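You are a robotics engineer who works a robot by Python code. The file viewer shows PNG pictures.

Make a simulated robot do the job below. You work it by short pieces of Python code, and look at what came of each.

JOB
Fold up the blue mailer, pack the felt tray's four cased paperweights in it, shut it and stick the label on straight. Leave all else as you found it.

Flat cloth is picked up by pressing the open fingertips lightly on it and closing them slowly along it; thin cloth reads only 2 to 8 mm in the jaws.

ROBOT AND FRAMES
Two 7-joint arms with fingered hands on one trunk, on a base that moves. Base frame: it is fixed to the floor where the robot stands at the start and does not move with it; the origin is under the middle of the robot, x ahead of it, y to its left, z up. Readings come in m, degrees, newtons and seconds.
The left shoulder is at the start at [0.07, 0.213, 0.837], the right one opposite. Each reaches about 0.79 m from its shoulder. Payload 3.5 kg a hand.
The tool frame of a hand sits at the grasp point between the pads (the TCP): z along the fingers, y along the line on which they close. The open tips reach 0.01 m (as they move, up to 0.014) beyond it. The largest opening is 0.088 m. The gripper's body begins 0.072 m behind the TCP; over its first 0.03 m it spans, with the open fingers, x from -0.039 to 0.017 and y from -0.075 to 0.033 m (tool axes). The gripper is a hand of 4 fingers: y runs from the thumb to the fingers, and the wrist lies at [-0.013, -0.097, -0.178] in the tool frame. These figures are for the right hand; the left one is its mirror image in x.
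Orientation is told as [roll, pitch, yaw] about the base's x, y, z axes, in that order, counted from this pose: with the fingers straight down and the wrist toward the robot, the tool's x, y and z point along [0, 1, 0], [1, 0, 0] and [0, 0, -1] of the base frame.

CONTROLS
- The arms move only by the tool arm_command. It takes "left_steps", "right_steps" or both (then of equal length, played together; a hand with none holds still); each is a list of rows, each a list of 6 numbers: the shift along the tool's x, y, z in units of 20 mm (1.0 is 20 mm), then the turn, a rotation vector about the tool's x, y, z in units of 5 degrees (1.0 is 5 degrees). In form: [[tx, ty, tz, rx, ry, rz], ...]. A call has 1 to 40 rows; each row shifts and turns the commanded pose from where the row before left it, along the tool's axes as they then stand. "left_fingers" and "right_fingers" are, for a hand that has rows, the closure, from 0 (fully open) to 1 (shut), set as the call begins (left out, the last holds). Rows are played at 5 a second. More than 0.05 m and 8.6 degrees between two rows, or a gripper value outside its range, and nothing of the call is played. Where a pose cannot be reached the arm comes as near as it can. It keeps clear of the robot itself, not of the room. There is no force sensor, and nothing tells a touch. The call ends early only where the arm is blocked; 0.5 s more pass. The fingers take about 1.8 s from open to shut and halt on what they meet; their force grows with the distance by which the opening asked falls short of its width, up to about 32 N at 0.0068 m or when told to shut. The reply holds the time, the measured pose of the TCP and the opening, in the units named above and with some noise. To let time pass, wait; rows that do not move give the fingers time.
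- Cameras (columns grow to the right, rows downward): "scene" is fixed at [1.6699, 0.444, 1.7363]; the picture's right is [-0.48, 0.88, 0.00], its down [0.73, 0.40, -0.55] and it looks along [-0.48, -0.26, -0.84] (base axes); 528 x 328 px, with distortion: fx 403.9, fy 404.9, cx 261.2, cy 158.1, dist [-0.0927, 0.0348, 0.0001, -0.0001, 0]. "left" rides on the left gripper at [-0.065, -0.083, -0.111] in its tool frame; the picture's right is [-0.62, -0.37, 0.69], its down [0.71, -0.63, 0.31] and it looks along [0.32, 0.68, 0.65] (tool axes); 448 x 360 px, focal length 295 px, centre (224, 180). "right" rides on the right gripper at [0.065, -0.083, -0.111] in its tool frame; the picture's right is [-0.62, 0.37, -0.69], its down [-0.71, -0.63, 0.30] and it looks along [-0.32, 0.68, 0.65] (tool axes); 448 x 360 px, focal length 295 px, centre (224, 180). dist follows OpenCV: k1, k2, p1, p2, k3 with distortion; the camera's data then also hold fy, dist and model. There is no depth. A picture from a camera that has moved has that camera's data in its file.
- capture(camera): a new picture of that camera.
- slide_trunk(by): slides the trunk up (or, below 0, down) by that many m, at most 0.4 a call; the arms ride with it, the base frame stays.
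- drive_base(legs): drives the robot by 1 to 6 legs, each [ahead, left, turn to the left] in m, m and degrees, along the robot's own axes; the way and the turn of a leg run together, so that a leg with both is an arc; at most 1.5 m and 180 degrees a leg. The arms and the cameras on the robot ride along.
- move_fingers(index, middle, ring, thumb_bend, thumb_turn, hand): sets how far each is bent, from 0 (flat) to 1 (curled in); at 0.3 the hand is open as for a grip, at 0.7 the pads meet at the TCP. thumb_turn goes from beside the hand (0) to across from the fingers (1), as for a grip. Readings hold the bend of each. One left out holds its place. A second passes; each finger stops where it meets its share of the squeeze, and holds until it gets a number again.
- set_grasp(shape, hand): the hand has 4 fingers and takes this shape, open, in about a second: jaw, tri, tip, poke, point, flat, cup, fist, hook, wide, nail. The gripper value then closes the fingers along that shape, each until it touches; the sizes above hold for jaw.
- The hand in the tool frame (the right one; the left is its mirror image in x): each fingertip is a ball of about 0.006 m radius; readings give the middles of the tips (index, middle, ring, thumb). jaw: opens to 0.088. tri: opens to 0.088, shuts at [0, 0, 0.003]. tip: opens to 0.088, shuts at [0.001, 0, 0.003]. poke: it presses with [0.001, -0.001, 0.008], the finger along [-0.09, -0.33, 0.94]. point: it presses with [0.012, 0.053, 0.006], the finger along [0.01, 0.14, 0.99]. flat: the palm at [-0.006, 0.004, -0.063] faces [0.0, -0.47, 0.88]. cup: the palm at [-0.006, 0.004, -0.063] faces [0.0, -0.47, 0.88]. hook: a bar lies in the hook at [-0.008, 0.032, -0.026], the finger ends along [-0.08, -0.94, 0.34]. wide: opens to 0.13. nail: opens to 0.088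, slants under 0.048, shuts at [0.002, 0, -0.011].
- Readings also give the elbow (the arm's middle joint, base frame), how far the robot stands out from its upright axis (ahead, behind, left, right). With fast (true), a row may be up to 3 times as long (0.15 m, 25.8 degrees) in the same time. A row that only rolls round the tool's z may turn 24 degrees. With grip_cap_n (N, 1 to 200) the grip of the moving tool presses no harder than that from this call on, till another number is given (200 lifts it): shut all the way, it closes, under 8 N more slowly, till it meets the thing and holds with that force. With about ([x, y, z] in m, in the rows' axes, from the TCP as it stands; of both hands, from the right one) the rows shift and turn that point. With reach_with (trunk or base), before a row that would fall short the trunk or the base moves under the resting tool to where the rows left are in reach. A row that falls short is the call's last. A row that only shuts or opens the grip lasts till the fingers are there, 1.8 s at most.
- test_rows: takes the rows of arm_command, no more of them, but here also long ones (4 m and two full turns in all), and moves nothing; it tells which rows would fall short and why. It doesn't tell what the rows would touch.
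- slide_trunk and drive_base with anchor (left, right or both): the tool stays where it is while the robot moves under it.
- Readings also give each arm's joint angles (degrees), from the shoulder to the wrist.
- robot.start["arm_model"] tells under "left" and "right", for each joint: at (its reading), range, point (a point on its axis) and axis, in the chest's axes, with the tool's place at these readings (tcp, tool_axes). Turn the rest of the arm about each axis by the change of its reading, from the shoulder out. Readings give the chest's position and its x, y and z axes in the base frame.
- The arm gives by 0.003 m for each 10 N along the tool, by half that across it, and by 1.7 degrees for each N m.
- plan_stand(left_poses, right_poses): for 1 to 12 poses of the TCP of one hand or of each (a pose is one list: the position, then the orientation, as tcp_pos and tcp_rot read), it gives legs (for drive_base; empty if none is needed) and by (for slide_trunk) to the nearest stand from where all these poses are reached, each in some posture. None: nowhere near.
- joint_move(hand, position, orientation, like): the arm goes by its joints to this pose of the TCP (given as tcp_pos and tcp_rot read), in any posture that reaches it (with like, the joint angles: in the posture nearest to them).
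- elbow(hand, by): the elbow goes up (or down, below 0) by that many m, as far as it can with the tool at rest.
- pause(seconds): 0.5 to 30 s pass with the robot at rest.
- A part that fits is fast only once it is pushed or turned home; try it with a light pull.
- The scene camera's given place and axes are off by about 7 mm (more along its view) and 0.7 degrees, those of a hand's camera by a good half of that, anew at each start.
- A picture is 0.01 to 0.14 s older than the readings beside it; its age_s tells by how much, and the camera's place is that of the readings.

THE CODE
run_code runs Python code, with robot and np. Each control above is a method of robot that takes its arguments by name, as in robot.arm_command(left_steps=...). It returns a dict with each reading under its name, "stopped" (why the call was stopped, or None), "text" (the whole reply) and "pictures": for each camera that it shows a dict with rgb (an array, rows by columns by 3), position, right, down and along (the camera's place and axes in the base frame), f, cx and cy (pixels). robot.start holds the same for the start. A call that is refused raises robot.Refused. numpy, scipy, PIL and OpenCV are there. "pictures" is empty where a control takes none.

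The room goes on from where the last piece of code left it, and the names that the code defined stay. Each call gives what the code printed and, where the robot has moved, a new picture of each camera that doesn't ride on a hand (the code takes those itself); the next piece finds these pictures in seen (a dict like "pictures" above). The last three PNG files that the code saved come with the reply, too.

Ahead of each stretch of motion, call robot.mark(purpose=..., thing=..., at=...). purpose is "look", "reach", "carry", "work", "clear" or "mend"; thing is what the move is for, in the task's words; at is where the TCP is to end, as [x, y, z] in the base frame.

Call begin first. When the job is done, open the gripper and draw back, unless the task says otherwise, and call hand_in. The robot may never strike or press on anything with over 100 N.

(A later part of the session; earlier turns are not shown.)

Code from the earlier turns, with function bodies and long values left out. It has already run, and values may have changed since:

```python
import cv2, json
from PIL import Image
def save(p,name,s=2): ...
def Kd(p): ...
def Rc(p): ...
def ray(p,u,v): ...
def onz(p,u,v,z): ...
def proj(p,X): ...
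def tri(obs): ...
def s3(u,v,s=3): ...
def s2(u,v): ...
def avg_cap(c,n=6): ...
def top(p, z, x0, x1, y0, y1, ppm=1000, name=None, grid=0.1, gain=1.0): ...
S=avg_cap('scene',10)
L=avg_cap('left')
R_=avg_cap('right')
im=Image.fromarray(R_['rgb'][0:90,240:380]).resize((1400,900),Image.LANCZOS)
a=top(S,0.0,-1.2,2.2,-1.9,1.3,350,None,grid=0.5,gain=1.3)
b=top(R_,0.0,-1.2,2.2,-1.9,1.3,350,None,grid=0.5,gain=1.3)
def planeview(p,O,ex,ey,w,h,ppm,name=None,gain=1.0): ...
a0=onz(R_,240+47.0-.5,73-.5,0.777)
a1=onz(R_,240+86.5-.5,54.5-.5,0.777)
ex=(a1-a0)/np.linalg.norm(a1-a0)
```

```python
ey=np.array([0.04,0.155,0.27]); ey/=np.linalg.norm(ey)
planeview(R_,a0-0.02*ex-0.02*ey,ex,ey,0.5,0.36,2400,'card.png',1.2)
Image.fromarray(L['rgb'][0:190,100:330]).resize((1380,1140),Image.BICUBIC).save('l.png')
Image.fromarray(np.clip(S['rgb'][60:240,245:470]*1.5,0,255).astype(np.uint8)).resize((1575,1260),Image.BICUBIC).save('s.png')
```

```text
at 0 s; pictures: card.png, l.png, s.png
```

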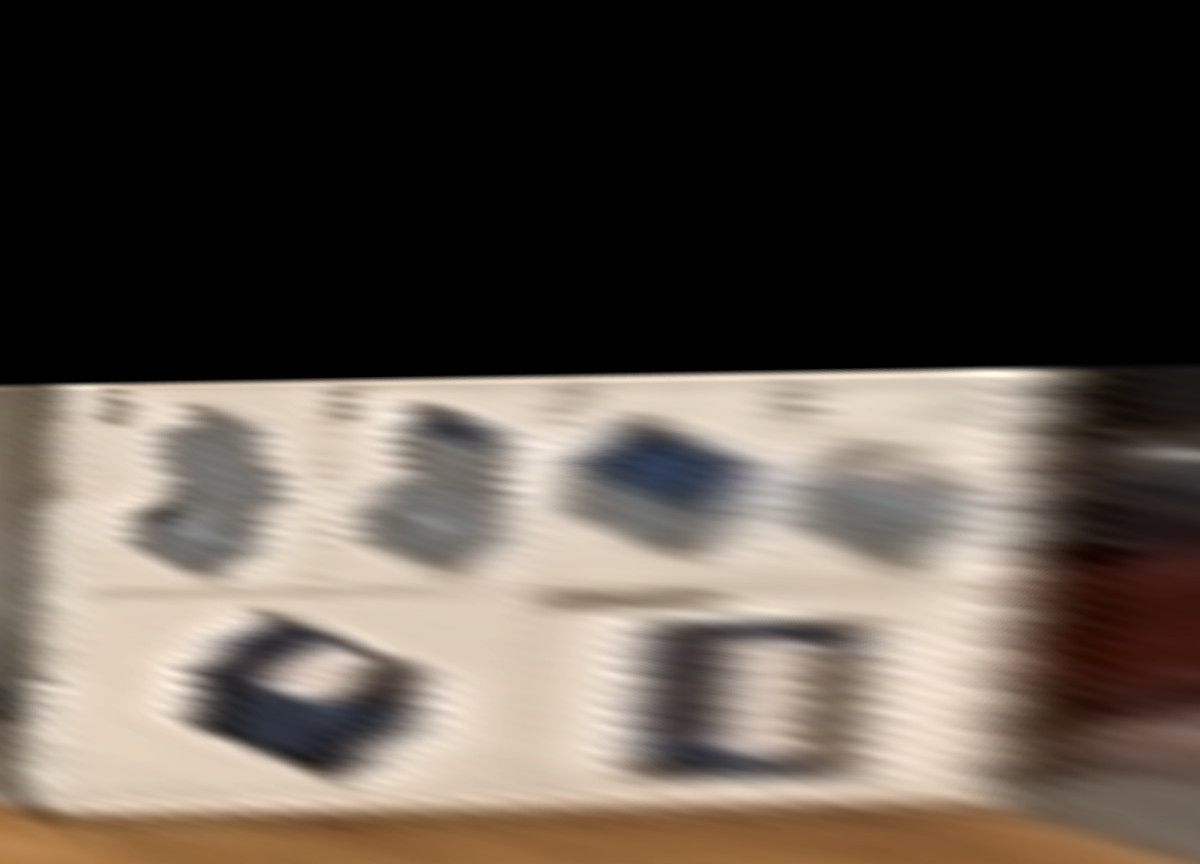

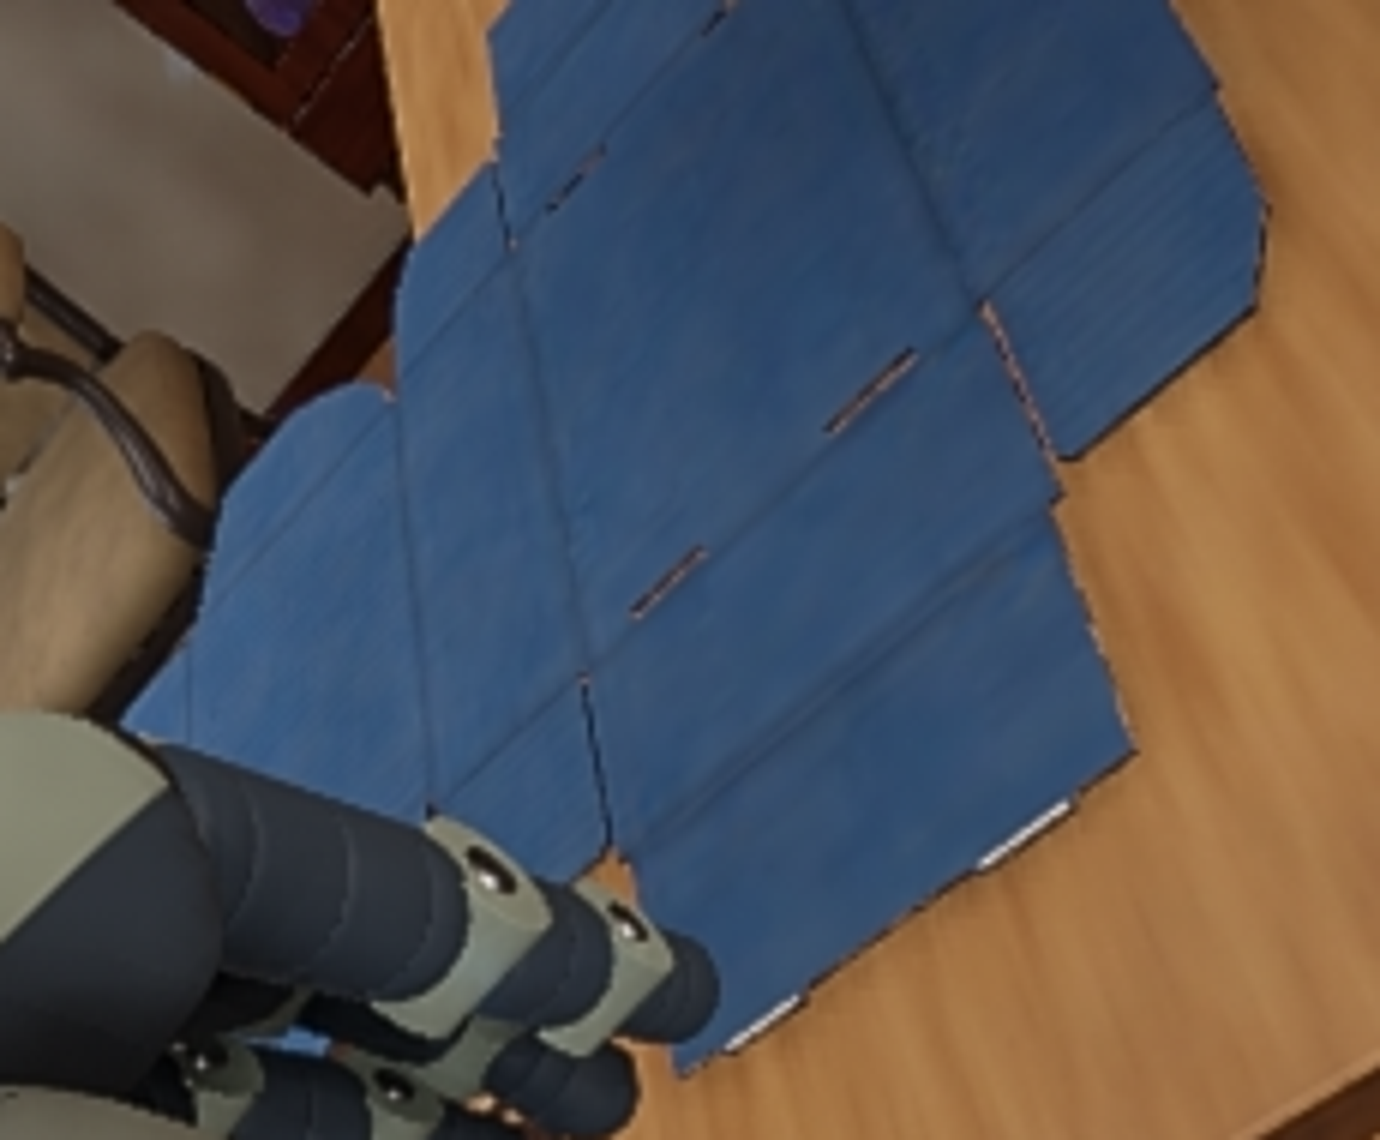

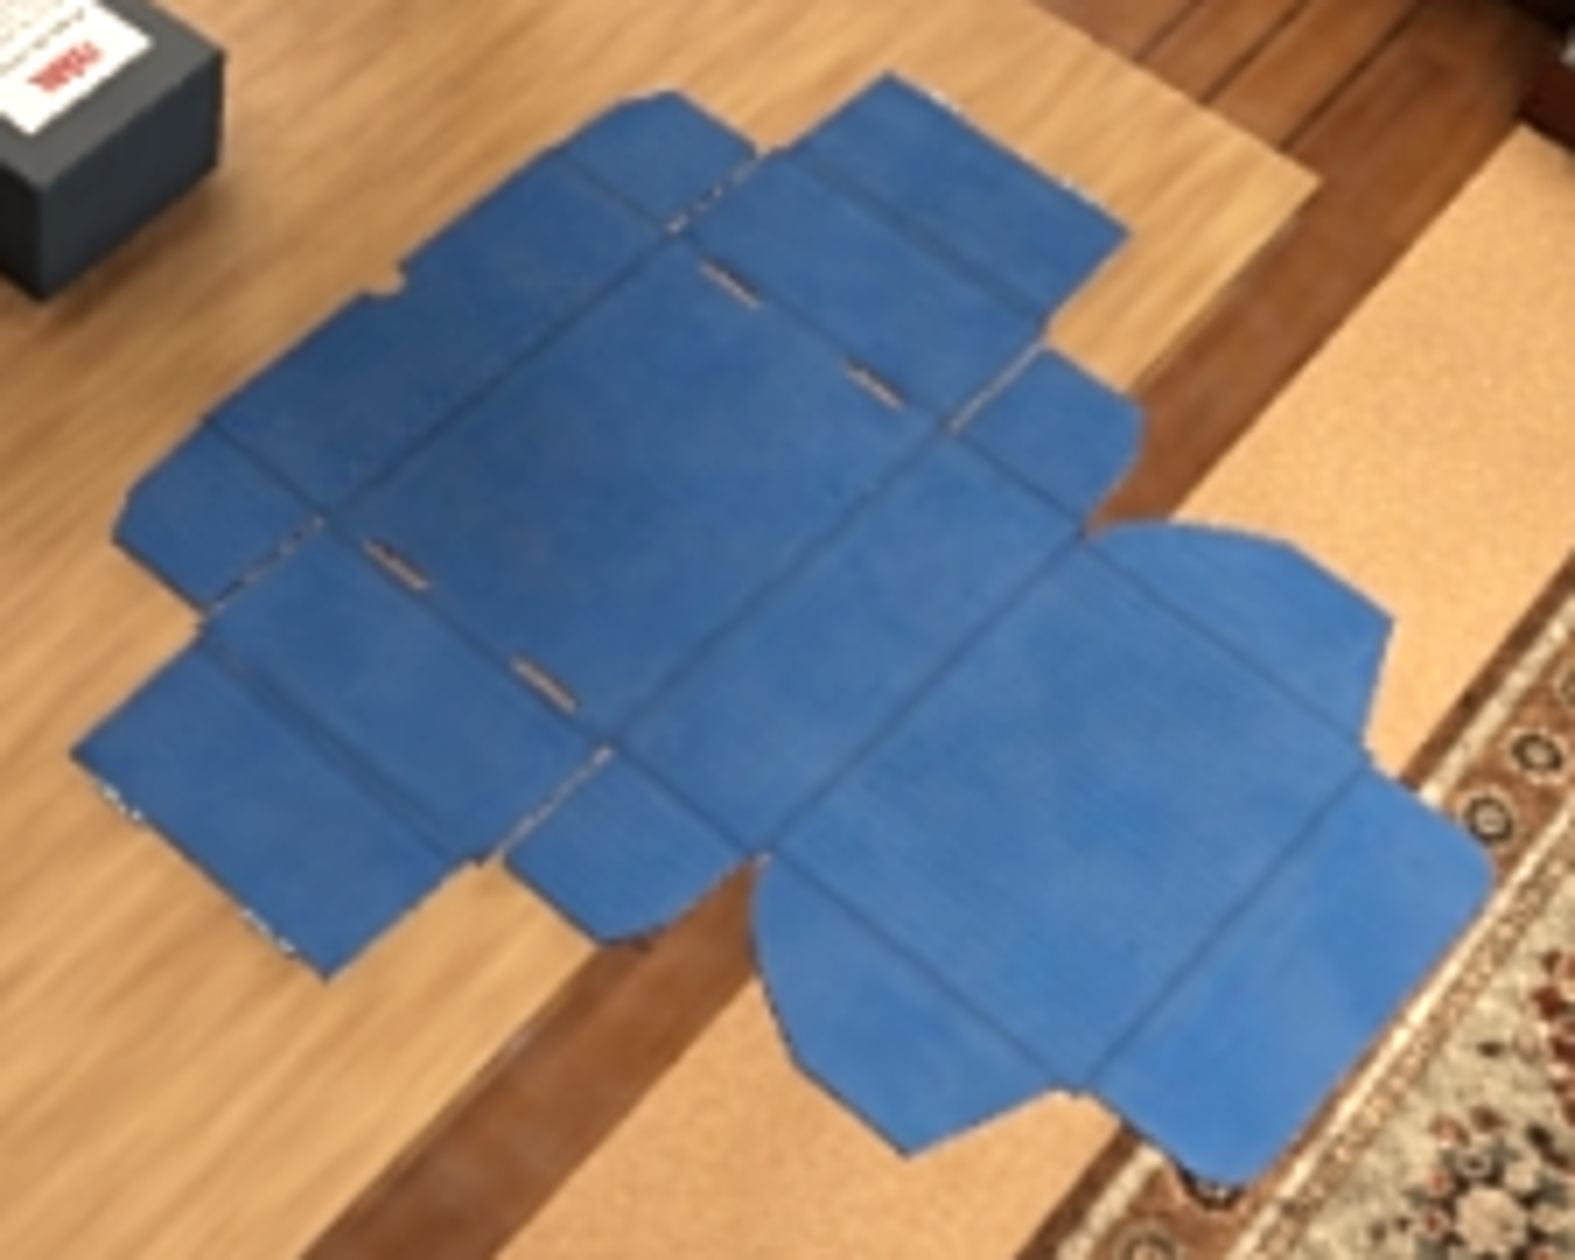

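```python
from scipy.spatial.transform import Rotation as Rot
from scipy.optimize import least_squares
ZT=0.777
c0=onz(S,*s3(888,14),ZT);c1=onz(S,*s3(37,612),ZT);c2=onz(S,*s3(1300,258),ZT)
print(c0,c1,c2, np.degrees(np.arctan2(*(c1-c0)[1::-1])),np.degrees(np.arctan2(*(c2-c0)[1::-1])))
print('R',onz(R_,*s2(77,577),ZT),onz(R_,*s2(672,152),ZT),onz(R_,*s2(350,388),ZT))
TH=np.radians(-14.6); TO=np.array([0.44,-0.072,ZT])
RT=Rot.from_euler('z',TH).as_matrix()
def W(p): return TO+RT@np.array(p,float)      # table -> base
def T(p): return RT.T@(np.array(p,float)-TO)
for n,uv,h in [('purple',(485,765),.035),('teal',(541,868),.035),('red',(388,858),.035),('yellow',(460,966),.035),('tray1',(543,660),.012),('tray2',(703,818),.012),('tray3',(308,862),.012),
  ('disp top BL',(831,203),.073),('disp top BR',(752,259),.073),('disp top FR',(679,205),.073),('disp top FL',(757,153),.073),('disp bot BR',(753,307),0),('disp bot BL',(829,250),0),
  ('card base 1',(608,492),0),('card base 2',(233,816),0),('card top 1',(537,280),.27),('card top 2',(47,648),.27),('label',(722,145),.074),('label',(670,181),.074),('label',(799,199),.074),('label',(747,237),.074)]:
    print(n,T(onz(S,*s3(*uv),ZT+h)).round(3))
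def s7(u,v): return (245+(u+.5)/7-.5,60+(v+.5)/7-.5)
bl=dict(FL=(677,232),FR=(322,520),BR=(608,747),BL=(948,428),fwL=(555,148),fwR=(207,417),earFL=(757,147),earFR=(112,537),inL1=(887,71),inL2=(1131,232),inR1=(70,750),inR2=(328,983),hL=(1085,533),hR=(765,853),lidL=(1368,760),lidR=(1088,1092),tuckL=(1492,880),tuckR=(1240,1190),wingL=(1392,620),wingR=(908,1157),spL=(790,148),spR=(205,632),earBL=(1045,347),earBR=(503,857))
for k,uv in bl.items(): print(k,T(onz(S,*s7(*uv),ZT)).round(4))
```

```text
[ 0.43657203 -0.07909649  0.777     ] [ 1.57491069 -0.38231261  0.777     ] [0.59933646 0.50202356 0.777     ] -14.915398744528499 74.3531084651374
R [ 0.43622101 -0.05959399  0.777     ] [ 1.52730159 -0.34755624  0.777     ] [ 0.61523516 -0.1102689   0.777     ]
purple [0.983 0.41  0.035]
teal [1.006 0.504 0.035]
red [1.083 0.413 0.035]
yellow [1.095 0.515 0.035]
tray1 [0.887 0.363 0.012]
tray2 [0.889 0.56  0.012]
tray3 [1.13  0.36  0.012]
disp top BL [0.361 0.217 0.073]
disp top BR [0.473 0.213 0.073]
disp top FR [0.471 0.105 0.073]
disp top FL [0.36  0.11  0.073]
disp bot BR [0.473 0.212 0.   ]
disp bot BL [0.359 0.215 0.   ]
card base 1 [0.73  0.271 0.   ]
card base 2 [1.153 0.278 0.   ]
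card top 1 [0.732 0.24  0.27 ]
card top 2 [1.152 0.246 0.27 ]
label [0.377 0.074 0.074]
label [0.453 0.074 0.074]
label [0.381 0.19  0.074]
label [0.456 0.189 0.074]
FL [0.2462 0.3947 0.    ]
FR [0.4812 0.3838 0.    ]
BR [0.4877 0.5415 0.    ]
BL [0.2557 0.5497 0.    ]
fwL [0.2434 0.3216 0.    ]
fwR [ 0.4735  0.3111 -0.    ]
earFL [0.1771 0.3899 0.    ]
earFR [0.5485 0.3253 0.    ]
inL1 [ 0.0924  0.4057 -0.    ]
inL2 [0.0996 0.5471 0.    ]
inR1 [ 0.6366  0.3853 -0.    ]
inR2 [0.6446 0.5288 0.    ]
hL [0.2625 0.6248 0.    ]
hR [ 0.4841  0.617  -0.    ]
lidL [0.2794 0.7725 0.    ]
lidR [0.4841 0.768  0.    ]
tuckL [0.2946 0.8379 0.    ]
tuckR [0.479  0.8319 0.    ]
wingL [0.2104 0.7452 0.    ]
wingR [0.5524 0.7329 0.    ]
spL [0.1668 0.4015 0.    ]
spR [0.5574 0.3862 0.    ]
earBL [0.1866 0.5557 0.    ]
earBR [ 0.5561  0.5427 -0.    ]
at 0 s; pictures: none, as the robot has not moved
```

```python
AM=robot.start['arm_model']
R0=np.array([[0,1,0],[1,0,0],[0,0,-1.]]).T
def rpy2R(rpy): return Rot.from_euler('xyz',rpy,degrees=True).as_matrix()@R0
def R2rpy(R): return Rot.from_matrix(R@R0.T).as_euler('xyz',degrees=True)
def rod(a,t):
    a=np.array(a,float);a=a/np.linalg.norm(a);K=np.array([[0,-a[2],a[1]],[a[2],0,-a[0]],[-a[1],a[0],0]]);return np.eye(3)+np.sin(t)*K+(1-np.cos(t))*K@K
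def fk(h,q):
    m=AM[h];Rm=np.eye(3);t=np.zeros(3);pts=[];axs=[]
    for i in range(7):
        p=np.array(m['point'][i]);pts.append(Rm@p+t);axs.append(Rm@np.array(m['axis'][i]))
        Ri=rod(m['axis'][i],np.radians(q[i]-m['at'][i]))
        t=t+Rm@(p-Ri@p);Rm=Rm@Ri
    A=np.array(m['tool_axes']).T;u,s,vt=np.linalg.svd(A)
    return Rm@np.array(m['tcp'])+t,Rm@(u@vt),np.array(pts),np.array(axs)
def ik(h,p,R,q0=None,tries=6,seed=0,margin=4):
    m=AM[h];rg=np.array(m['range']);lo=rg[:,0]+margin;hi=rg[:,1]-margin;best=None;rs=np.random.RandomState(seed)
    for k in range(tries):
        q=np.clip(np.array(q0 if (q0 is not None and k==0) else rs.uniform(lo,hi),float),lo,hi)
        for it in range(80):
            pp,RR,pts,axs=fk(h,q)
            e=np.r_[p-pp,0.2*Rot.from_matrix(R@RR.T).as_rotvec()]
            if np.linalg.norm(e)<3e-4: break
            J=np.vstack([np.cross(axs,pp-pts).T,0.2*axs.T])
            act=np.ones(7,bool)
            for _ in range(3):
                Ja=J*act;dq=np.degrees(Ja.T@np.linalg.solve(Ja@Ja.T+1e-4*np.eye(6),e))
                bad=((q<=lo)&(dq<0))|((q>=hi)&(dq>0))
                if not bad.any(): break
                act&=~bad
            dq*=min(1,20/max(1e-9,np.abs(dq).max()));q=np.clip(q+dq,lo,hi)
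        er=np.linalg.norm(e)
        if best is None or er<best[0]: best=(er,q)
        if er<1e-3: break
    return best
def chest(u,v,head,z): # head: degrees from +v, to the left
    return W([u,v,z-ZT]),Rot.from_euler('z',TH+np.pi/2+np.radians(head)).as_matrix()
def RTool(yaw=0,pitch=0,roll=0):
    # yaw from +v; pitch>0 tips the fingers toward tool +y (forward); roll>0 tips the fingers toward tool +x
    return Rot.from_euler('z',TH+np.pi/2+np.radians(yaw)).as_matrix()@R0@rod([1,0,0],-np.radians(pitch))@rod([0,1,0],np.radians(roll))
def reach(h,st,pT,R,**k):
    c,Rc_=chest(*st); return ik(h,Rc_.T@(W(pT)-c),Rc_.T@R,**k)
print(RTool(0,20)[:,2], RT[:,1])
print(fk('left',[0,0,0,2,0,0,0])[2].round(3))
for z in [1.0,1.1,1.2]:
  for v in [0.35,0.4,0.47,0.55]:
    print(z,v,[ (yw,round(reach('left',(0.37,-0.19,0,z),[0.3,v,0.01],RTool(yw))[0],3)) for yw in [-135,-90,-45,0,45,90]])
```

```text
[ 0.0862128   0.33097603 -0.93969262] [0.25206936 0.96770917 0.        ]
[[ 0.068  0.145  0.   ]
 [ 0.068  0.212  0.   ]
 [ 0.068  0.212 -0.088]
 [ 0.04   0.213 -0.295]
 [ 0.061  0.213 -0.517]
 [ 0.059  0.213 -0.589]
 [ 0.057  0.213 -0.644]]
1.0 0.35 [(-135, np.float64(0.0)), (-90, np.float64(0.0)), (-45, np.float64(0.0)), (0, np.float64(0.0)), (45, np.float64(0.0)), (90, np.float64(0.026))]
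1.0 0.4 [(-135, np.float64(0.013)), (-90, np.float64(0.0)), (-45, np.float64(0.0)), (0, np.float64(0.0)), (45, np.float64(0.0)), (90, np.float64(0.042))]
1.0 0.47 [(-135, np.float64(0.064)), (-90, np.float64(0.017)), (-45, np.float64(0.0)), (0, np.float64(0.0)), (45, np.float64(0.01)), (90, np.float64(0.035))]
1.0 0.55 [(-135, np.float64(0.135)), (-90, np.float64(0.082)), (-45, np.float64(0.023)), (0, np.float64(0.0)), (45, np.float64(0.068)), (90, np.float64(0.13))]
1.1 0.35 [(-135, np.float64(0.0)), (-90, np.float64(0.0)), (-45, np.float64(0.0)), (0, np.float64(0.0)), (45, np.float64(0.0)), (90, np.float64(0.025))]
1.1 0.4 [(-135, np.float64(0.028)), (-90, np.float64(0.0)), (-45, np.float64(0.0)), (0, np.float64(0.0)), (45, np.float64(0.0)), (90, np.float64(0.043))]
1.1 0.47 [(-135, np.float64(0.082)), (-90, np.float64(0.026)), (-45, np.float64(0.0)), (0, np.float64(0.0)), (45, np.float64(0.023)), (90, np.float64(0.045))]
1.1 0.55 [(-135, np.float64(0.149)), (-90, np.float64(0.089)), (-45, np.float64(0.037)), (0, np.float64(0.013)), (45, np.float64(0.07)), (90, np.float64(0.152))]
1.2 0.35 [(-135, np.float64(0.013)), (-90, np.float64(0.0)), (-45, np.float64(0.0)), (0, np.float64(0.0)), (45, np.float64(0.0)), (90, np.float64(0.033))]
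1.2 0.4 [(-135, np.float64(0.05)), (-90, np.float64(0.0)), (-45, np.float64(0.0)), (0, np.float64(0.0)), (45, np.float64(0.0)), (90, np.float64(0.119))]
1.2 0.47 [(-135, np.float64(0.105)), (-90, np.float64(0.052)), (-45, np.float64(0.0)), (0, np.float64(0.0)), (45, np.float64(0.01)), (90, np.float64(0.063))]
1.2 0.55 [(-135, np.float64(0.169)), (-90, np.float64(0.117)), (-45, np.float64(0.062)), (0, np.float64(0.041)), (45, np.float64(0.074)), (90, np.float64(0.176))]
at 0 s; pictures: none, as the robot has not moved
```

```python
a=Image.fromarray(np.clip(L['rgb'][280:360,240:320]*1.6,0,255).astype(np.uint8)).resize((720,720),Image.BICUBIC)
b=Image.fromarray(np.clip(R_['rgb'][270:350,130:210]*1.6,0,255).astype(np.uint8)).resize((720,720),Image.BICUBIC)
Image.fromarray(np.hstack([np.array(a),np.array(b)])).save('thumb.png')
Image.fromarray(np.clip(S['rgb'][0:70,310:440]*1.8,0,255).astype(np.uint8)).resize((1300,700),Image.BICUBIC).save('col.png')
r=robot.test_rows(right_steps=[[3.5,-6,0,0,0,0]]+[[0,-1,0,0,0,0]]*14)
print(r.keys());print(r['text'])
```

```text
dict_keys(['stopped', 'text', 'right hand would fall short', 'right fingertips at the last pose, as now bent (base frame)', 'pictures'])
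right hand would fall short: row 1, 2, 3, 4, 5, 6, 7, 8, 9, 10, 11, 12, 13, 14, 15 (row 1: the arm would meet the robot's body; short by 0.019 m and 0.0 degrees; no clear posture reaches the last pose from here; it does with the base -0.141 m ahead and 0.141 to the left; with reach_with the robot looks for a place from which the rows are in reach)
right fingertips at the last pose, as now bent (base frame): [[0.11, 0.001, 0.977], [0.111, -0.013, 0.976], [0.111, -0.027, 0.979], [0.011, -0.004, 0.978]]
at 0 s; pictures: scene, thumb.png, col.png
```

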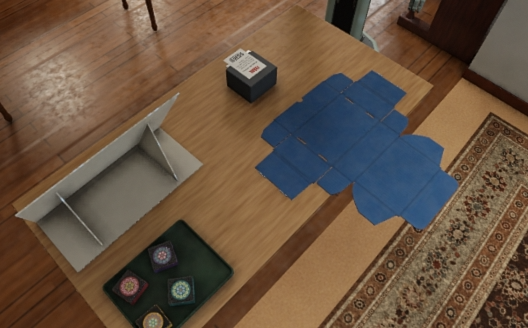

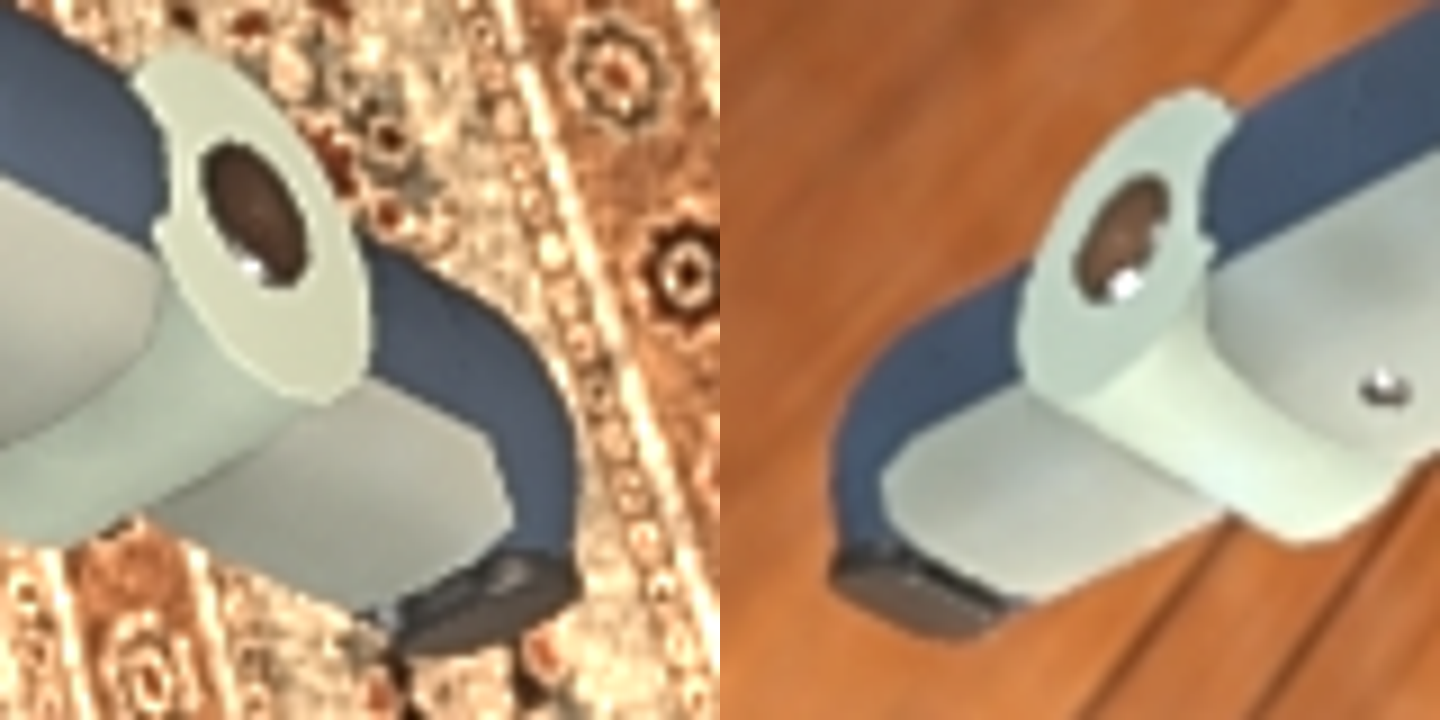

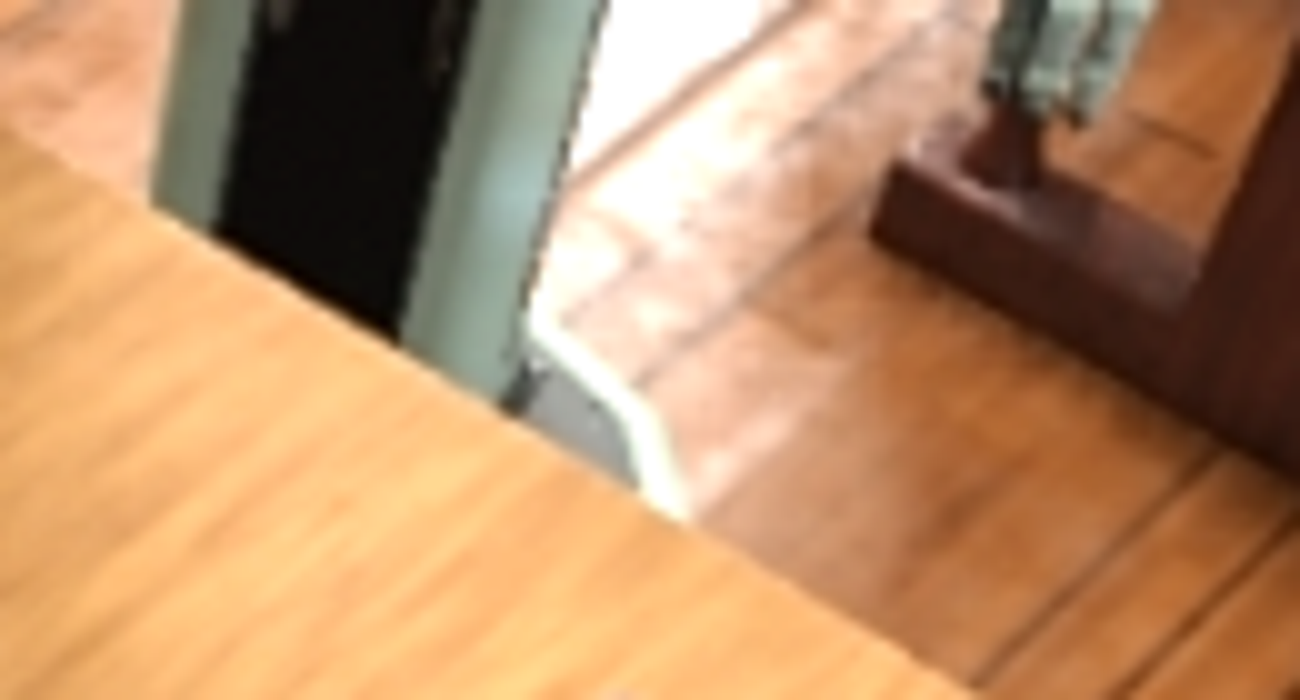

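```python
ST=dict(robot.start)
def upd(r):
    for k,v in r.items():
        if k not in('pictures',): ST[k]=v
    return r
def pose(h): return np.array(ST[h+'_tcp_pos'],float),rpy2R(ST[h+'_tcp_rot'])
def row(p0,Ra,p1,Rb):
    return list(np.r_[Ra.T@(p1-p0)/0.02,np.degrees(Rot.from_matrix(Ra.T@Rb).as_rotvec())/5])
def rows_from(p0,Ra,poses):
    out=[]
    for p,R in poses:
        out.append([float(x) for x in row(p0,Ra,np.array(p,float),R)]);p0,Ra=np.array(p,float),R
    return out
def test(h,poses,start=None):
    p0,Ra=start or pose(h)
    return robot.test_rows(**{h+'_steps':rows_from(p0,Ra,poses)})['text']
# right hand, fingers pointing to the left (+y), palm facing the body, swept toward the body
Rl=rpy2R([0,0,90])@rod([1,0,0],-np.radians(45))
for z in [0.75,0.68,0.62,0.56,0.5,0.44]:
    ps=[([0.45,-0.15,0.8],rpy2R([0,-20,45])),([0.36,0.0,z],Rl)]+[([x,0.0,z],Rl) for x in np.arange(0.34,-0.13,-0.02)]
    print(z,test('right',ps).split('\n')[0][:230])
```

```text
0.75 right hand would fall short: row 6, 7, 8, 9, 10, 11, 12, 13, 14, 15, 16, 17, 18, 19, 20, 21, 22, 23, 24, 25, 26 (row 6: joint 4 at its end (1 is at the shoulder); short by 0.012 m and 0.0 degrees; no clear posture reaches the last
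0.68 right hand would fall short: row 7, 8, 9, 10, 11, 12, 13, 14, 15, 16, 17, 18, 19, 20, 21, 22, 23, 24, 25, 26 (row 7: joint 4 at its end (1 is at the shoulder); short by 0.011 m and 0.0 degrees; no clear posture reaches the last po
0.62 right hand would fall short: row 9, 10, 11, 12, 13, 14, 15, 16, 17, 18, 19, 20, 21, 22, 23, 24, 25, 26 (row 9: joint 4 at its end (1 is at the shoulder); short by 0.012 m and 0.0 degrees; no clear posture reaches the last pose fro
0.56 right hand would fall short: row 14, 15, 16, 17, 18, 19, 20, 21, 22, 23, 24, 25, 26 (row 14: joint 4 at its end (1 is at the shoulder); short by 0.022 m and 0.0 degrees; no clear posture reaches the last pose from here; it does wi
0.5 right hand would fall short: row 18, 19, 20, 21, 22, 23, 24, 25, 26 (row 18: joint 5, 7 at its end (1 is at the shoulder); short by 0.008 m and 0.0 degrees; no clear posture reaches the last pose from here; it does with the base 0
0.44 right hand would fall short: row 22, 23, 24, 25, 26 (row 22: the arm would meet the robot's body; short by 0.006 m and 0.0 degrees; no clear posture reaches the last pose from here; it does with the base 0.1 m ahead and 0.0 to the
at 0 s; pictures: scene
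```

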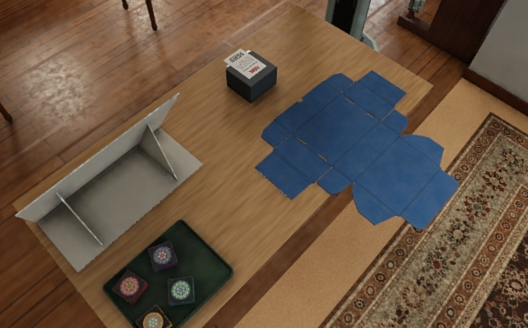

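```python
def Rzy(z,y):
    z=np.array(z,float);z/=np.linalg.norm(z);y=np.array(y,float);y=y-z*(y@z);y/=np.linalg.norm(y);return np.array([np.cross(y,z),y,z]).T
Rb=Rzy([-1,0.5,0],[0.5,1,0])
for z in [0.84,0.75,0.70,0.66,0.62,0.58,0.54,0.5]:
    xs=np.arange(0.30,-0.13,-0.02)
    ps=[([0.50,-0.1,0.8],rpy2R([0,0,90])),([0.32,0.05,z],Rb)]+[([x,0.05,z],Rb) for x in xs]
    t=test('right',ps).split('\n')[0]
    import re
    m=re.search(r'\(row (\d+): ([^;]*);',t)
    print(z,(round(xs[int(m.group(1))-3],2),m.group(1),m.group(2)) if m else t[:100])
```

```text
0.84 (np.float64(0.16), '10', 'joint 4 at its end (1 is at the shoulder)')
0.75 (np.float64(0.14), '11', "the arm would meet the robot's body")
0.7 (np.float64(0.14), '11', "the arm would meet the robot's body")
0.66 (np.float64(0.08), '14', "the arm would meet the robot's body")
0.62 (np.float64(0.06), '15', "the arm would meet the robot's body")
0.58 (np.float64(-0.04), '20', "the arm would meet the robot's body")
0.54 (np.float64(-0.04), '20', "the arm would meet the robot's body")
0.5 (np.float64(-0.04), '20', "the arm would meet the robot's body")
at 0 s; pictures: scene
```

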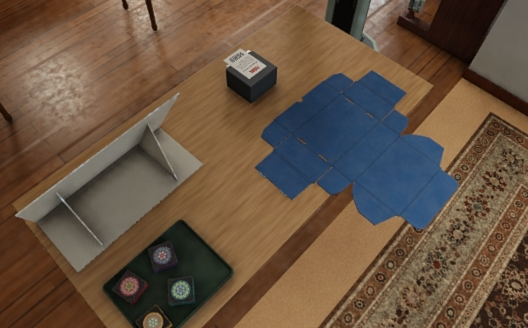

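```python
for z in [0.15,0.2,0.25,0.3]:
    print(z,[onz(S,310+u/10-.5,v/10-.5,z)[:2].round(3) for u,v in [(535,312),(648,398),(690,520)]])
CAM={}
for h,p in [('left',L),('right',R_)]:
    p0,Ra=pose(h); CAM[h]=(Ra.T@(p['position']-p0),Rc(p)@Ra); print(h,CAM[h])
def fakecam(h,p,R):
    M=CAM[h][1]@R.T
    return dict(position=p+R@CAM[h][0],right=M[0],down=M[1],along=M[2],f=294.9,cx=224,cy=180)
card=[W(x) for x in [(0.73,0.09,0),(1.15,0.09,0),(1.15,0.243,0.27),(0.73,0.243,0.27)]]
p0,Ra=pose('right')
for u,v,hd,dz in [(0.39,-0.45,60,0),(0.39,-0.45,60,0.1),(0.39,-0.45,60,0.15),(0.45,-0.45,62,0.12),(0.45,-0.45,65,0.12),(0.5,-0.45,70,0.12),(0.39,-0.45,58,0.28),(0.45,-0.42,60,0.28),(0.5,-0.42,64,0.28)]:
    Rz=rod([0,0,1],TH+np.radians(hd)); o=W([u,v,0]);o[2]=dz
    print(u,v,hd,dz,proj(fakecam('right',o+Rz@p0,Rz@Ra),card).round(0).tolist())
```

```text
0.15 [array([-0.338,  0.045]), array([-0.298,  0.131]), array([-0.209,  0.188])]
0.2 [array([-0.274,  0.058]), array([-0.236,  0.141]), array([-0.149,  0.196])]
0.25 [array([-0.211,  0.07 ]), array([-0.173,  0.151]), array([-0.09 ,  0.204])]
0.3 [array([-0.148,  0.083]), array([-0.111,  0.161]), array([-0.031,  0.212])]
left (array([-0.0658    , -0.0831943 , -0.11125497]), array([[-0.62042268, -0.36761102,  0.69277546],
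       [ 0.71460813, -0.62892745,  0.30624414],
       [ 0.32312679,  0.68506379,  0.65289868]]))
right (array([ 0.06440607, -0.08269395, -0.11116842]), array([[-0.62200509,  0.36672806, -0.69182382],
       [-0.71265845, -0.63117836,  0.30615652],
       [-0.32438804,  0.683465  ,  0.65394801]]))
0.39 -0.45 60 0 [[139.0, 137.0], [311.0, 212.0], [433.0, 97.0], [306.0, -117.0]]
0.39 -0.45 60 0.1 [[106.0, 163.0], [275.0, 221.0], [376.0, 121.0], [230.0, -34.0]]
0.39 -0.45 60 0.15 [[93.0, 173.0], [259.0, 226.0], [352.0, 131.0], [202.0, -3.0]]
0.45 -0.45 62 0.12 [[72.0, 164.0], [257.0, 230.0], [361.0, 128.0], [195.0, -39.0]]
0.45 -0.45 65 0.12 [[88.0, 180.0], [265.0, 248.0], [372.0, 151.0], [218.0, -7.0]]
0.5 -0.45 70 0.12 [[81.0, 192.0], [264.0, 273.0], [379.0, 179.0], [222.0, 11.0]]
0.39 -0.45 58 0.28 [[57.0, 186.0], [218.0, 225.0], [293.0, 140.0], [135.0, 42.0]]
0.45 -0.42 60 0.28 [[26.0, 201.0], [207.0, 242.0], [287.0, 155.0], [108.0, 48.0]]
0.5 -0.42 64 0.28 [[13.0, 208.0], [201.0, 259.0], [287.0, 173.0], [102.0, 55.0]]
at 0 s; pictures: none, as the robot has not moved
```

```python
def basepose():
    x,y,hd=ST['robot x, y, heading']; t=T([x,y,0]); return np.array([t[0],t[1],hd-np.degrees(TH)])
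def leg_to(u,v,hd,frm=None):
    b=basepose() if frm is None else np.array(frm,float); th=np.radians(hd-b[2]); a=np.radians(b[2])
    d=np.array([[np.cos(a),np.sin(a)],[-np.sin(a),np.cos(a)]])@(np.array([u,v])-b[:2])
    V=np.eye(2) if abs(th)<1e-6 else np.array([[np.sin(th),-(1-np.cos(th))],[1-np.cos(th),np.sin(th)]])/th
    w=np.linalg.solve(V,d); return [float(w[0]),float(w[1]),float(np.degrees(th))]
robot.mark(purpose='reach',thing='blue mailer',at=[float(x) for x in W([0.33,0.44,0.01])])
r=upd(robot.slide_trunk(by=0.25)); print(r['stopped'])
lg=leg_to(0.40,-0.43,59);print(lg)
r=upd(robot.drive_base(legs=[lg])); print(r['text']); print(basepose())
R1=avg_cap('right',10);L1=avg_cap('left',6)
save(R1,'right.png',3);save(L1,'left.png',2)
```

```text
None
[0.4552363121189717, -0.8377187357638165, 44.599999999999994]
time_s: 8.7
left_tcp_pos: [0.7797, -0.021, 1.208]
left_tcp_rot: [-0.1, 0.1, 45.5]
left_finger_gap: 0.0875
left_shape: jaw
left_bend: [0.3, 0.3, 0.3, 0.3, 0.97]
left_fingertips: [[-0.0054, 0.0494, 0.0018], [0.0087, 0.0495, 0.0025], [0.0238, 0.0496, 0.0003], [0.0002, -0.0498, 0.0018]]
left_joint angles: [169.8, -8.8, -56.1, 92.0, -62.5, -41.2, 9.5]
left_elbow: [0.6851, -0.348, 1.3725]
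right_tcp_pos: [1.1003, -0.3012, 1.2297]
right_tcp_rot: [-0.1, 0.1, 45.6]
right_finger_gap: 0.0875
right_shape: jaw
right_bend: [0.3, 0.3, 0.3, 0.3, 0.97]
right_fingertips: [[0.0052, 0.0493, 0.0021], [-0.0085, 0.0499, 0.0035], [-0.0227, 0.0504, -0.0004], [-0.0001, -0.0506, 0.0013]]
right_joint angles: [169.9, 7.5, 49.2, 84.8, 60.5, -45.2, -16.4]
right_elbow: [0.9899, -0.6371, 1.377]
trunk travel left (down, up): [-0.65, 0.19]
robot x, y, heading: [0.7242, -0.5795, 45.7]
stands out: [0.526, 0.265, 0.416, 0.299]
chest position: [0.7253, -0.5783, 1.0875]
chest axes: [[0.6994, 0.7148, -0.0015], [-0.7148, 0.6994, -0.0014], [0.0, 0.002, 1.0]]
cut short: leg 1
[ 0.40294815 -0.41947429 60.3       ]
at 9 s; pictures: scene, right.png, left.png
```

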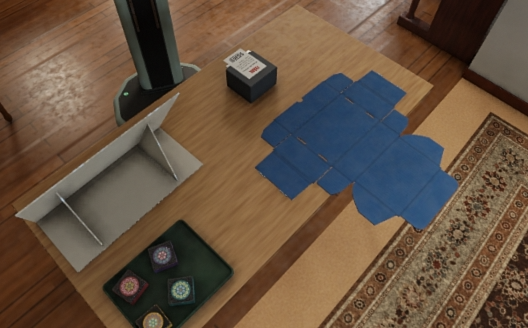

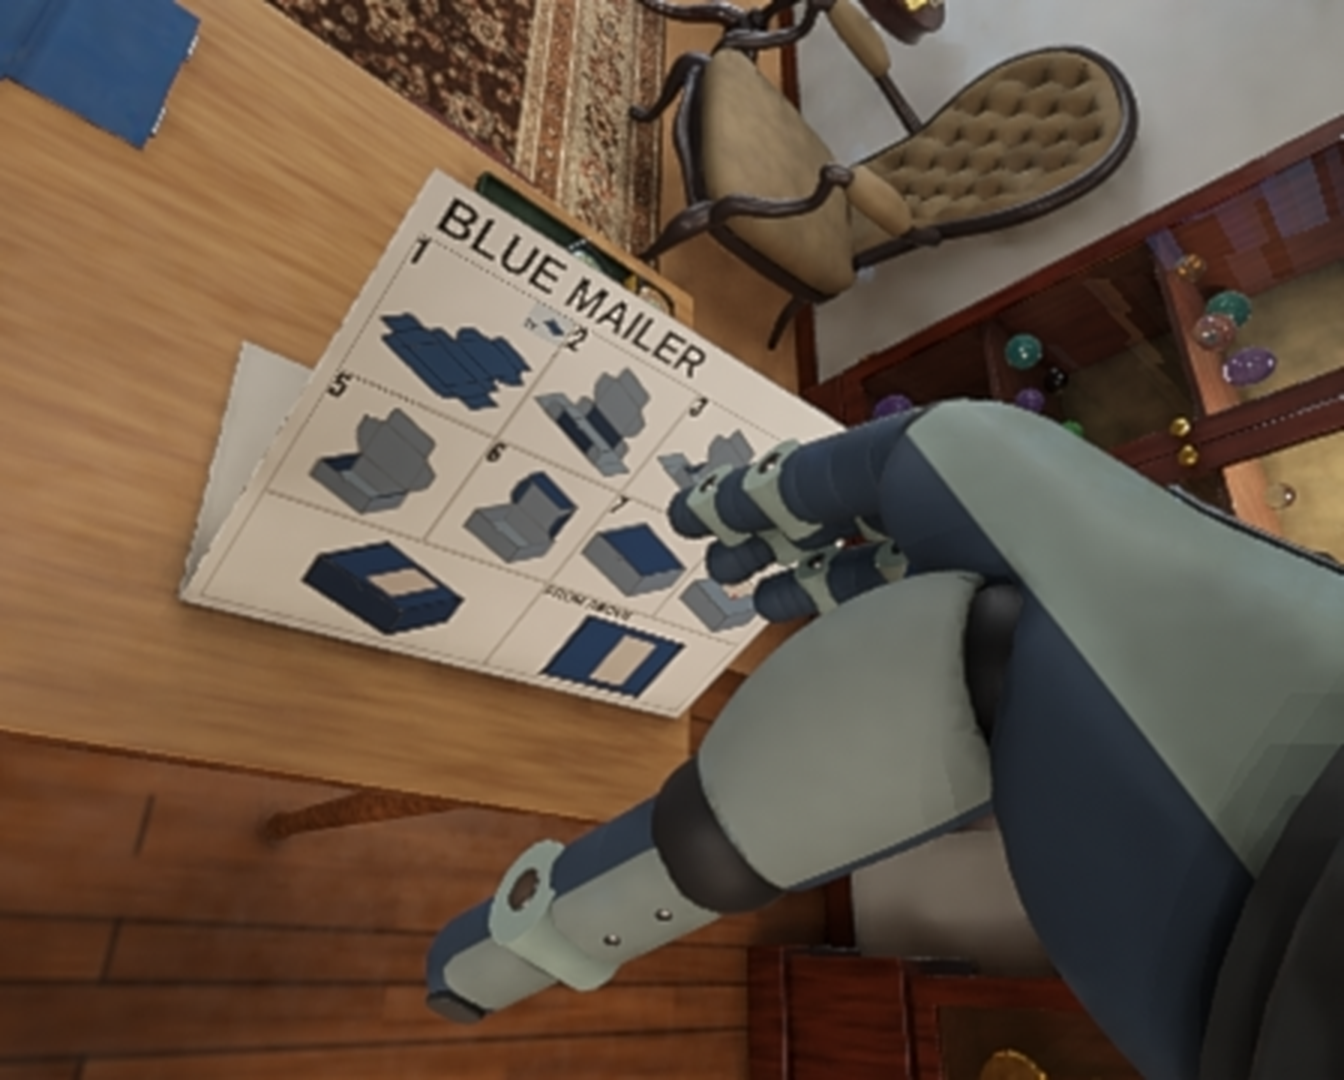

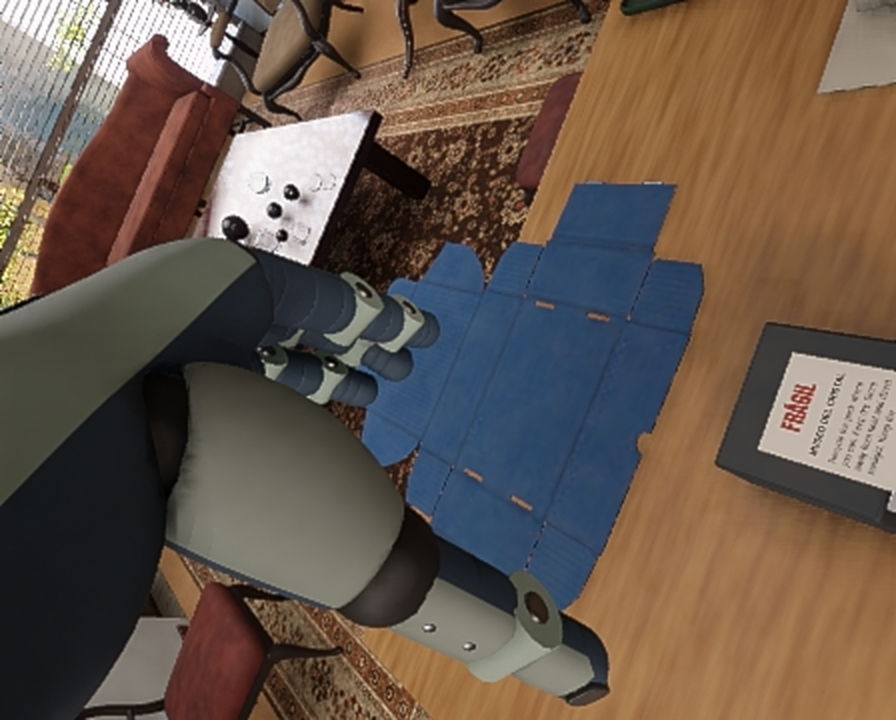

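```python
print(r['stopped'],[k for k in r.keys()][-5:], r.get('cut short'))
pts=np.array([s3(180,597),s3(676,716),s3(437,168)])
cb0=onz(R1,*pts[0],ZT);cb1=onz(R1,*pts[1],ZT);ct0=onz(R1,*pts[2],ZT+0.27)
print(T(cb0),T(cb1),T(ct0))
ex=(cb1-cb0)/np.linalg.norm(cb1-cb0);ey=(ct0-cb0);print(np.linalg.norm(ey));ey/=np.linalg.norm(ey)
planeview(R1,cb0,ex,ey,0.43,0.32,3600,'card.png',1.35)
def topT(p,z,u0,u1,v0,v1,ppm=2000,name=None,grid=0.05,gain=1.3,alpha=0.25):
    im=planeview(p,W([u0,v0,z]),RT[:,0],RT[:,1],u1-u0,v1-v0,ppm,None,gain)
    if grid:
        ov=im.copy()
        for x in np.arange(np.ceil(u0/grid-1e-6)*grid,u1,grid):
            c=int(round((x-u0)*ppm)); cv2.line(ov,(c,0),(c,im.shape[0]),(255,255,0),1)
            for q in (im,ov): cv2.putText(q,'%.2f'%x,(c+2,12),0,0.4,(255,255,255),1)
        for y in np.arange(np.ceil(v0/grid-1e-6)*grid,v1,grid):
            c=int(round((v1-y)*ppm)); cv2.line(ov,(0,c),(im.shape[1],c),(255,255,0),1)
            for q in (im,ov): cv2.putText(q,'%.2f'%y,(2,c-2),0,0.4,(255,255,255),1)
        im=cv2.addWeighted(im,1-alpha,ov,alpha,0)
    if name: Image.fromarray(im).save(name)
    return im
topT(L1,0,0.05,0.7,0.25,0.85,2000,'tl.png',gain=1.6)
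topT(S,0,0.05,0.7,0.25,0.85,2000,'ts.png',gain=1.6)
```

```text
None ['stands out', 'chest position', 'chest axes', 'cut short', 'pictures'] leg 1
[0.7258134  0.10079137 0.        ] [1.14118614 0.10588437 0.        ] [0.72211686 0.23936232 0.27      ]
0.3035054759012133
at 9 s; pictures: card.png, tl.png, ts.png
```

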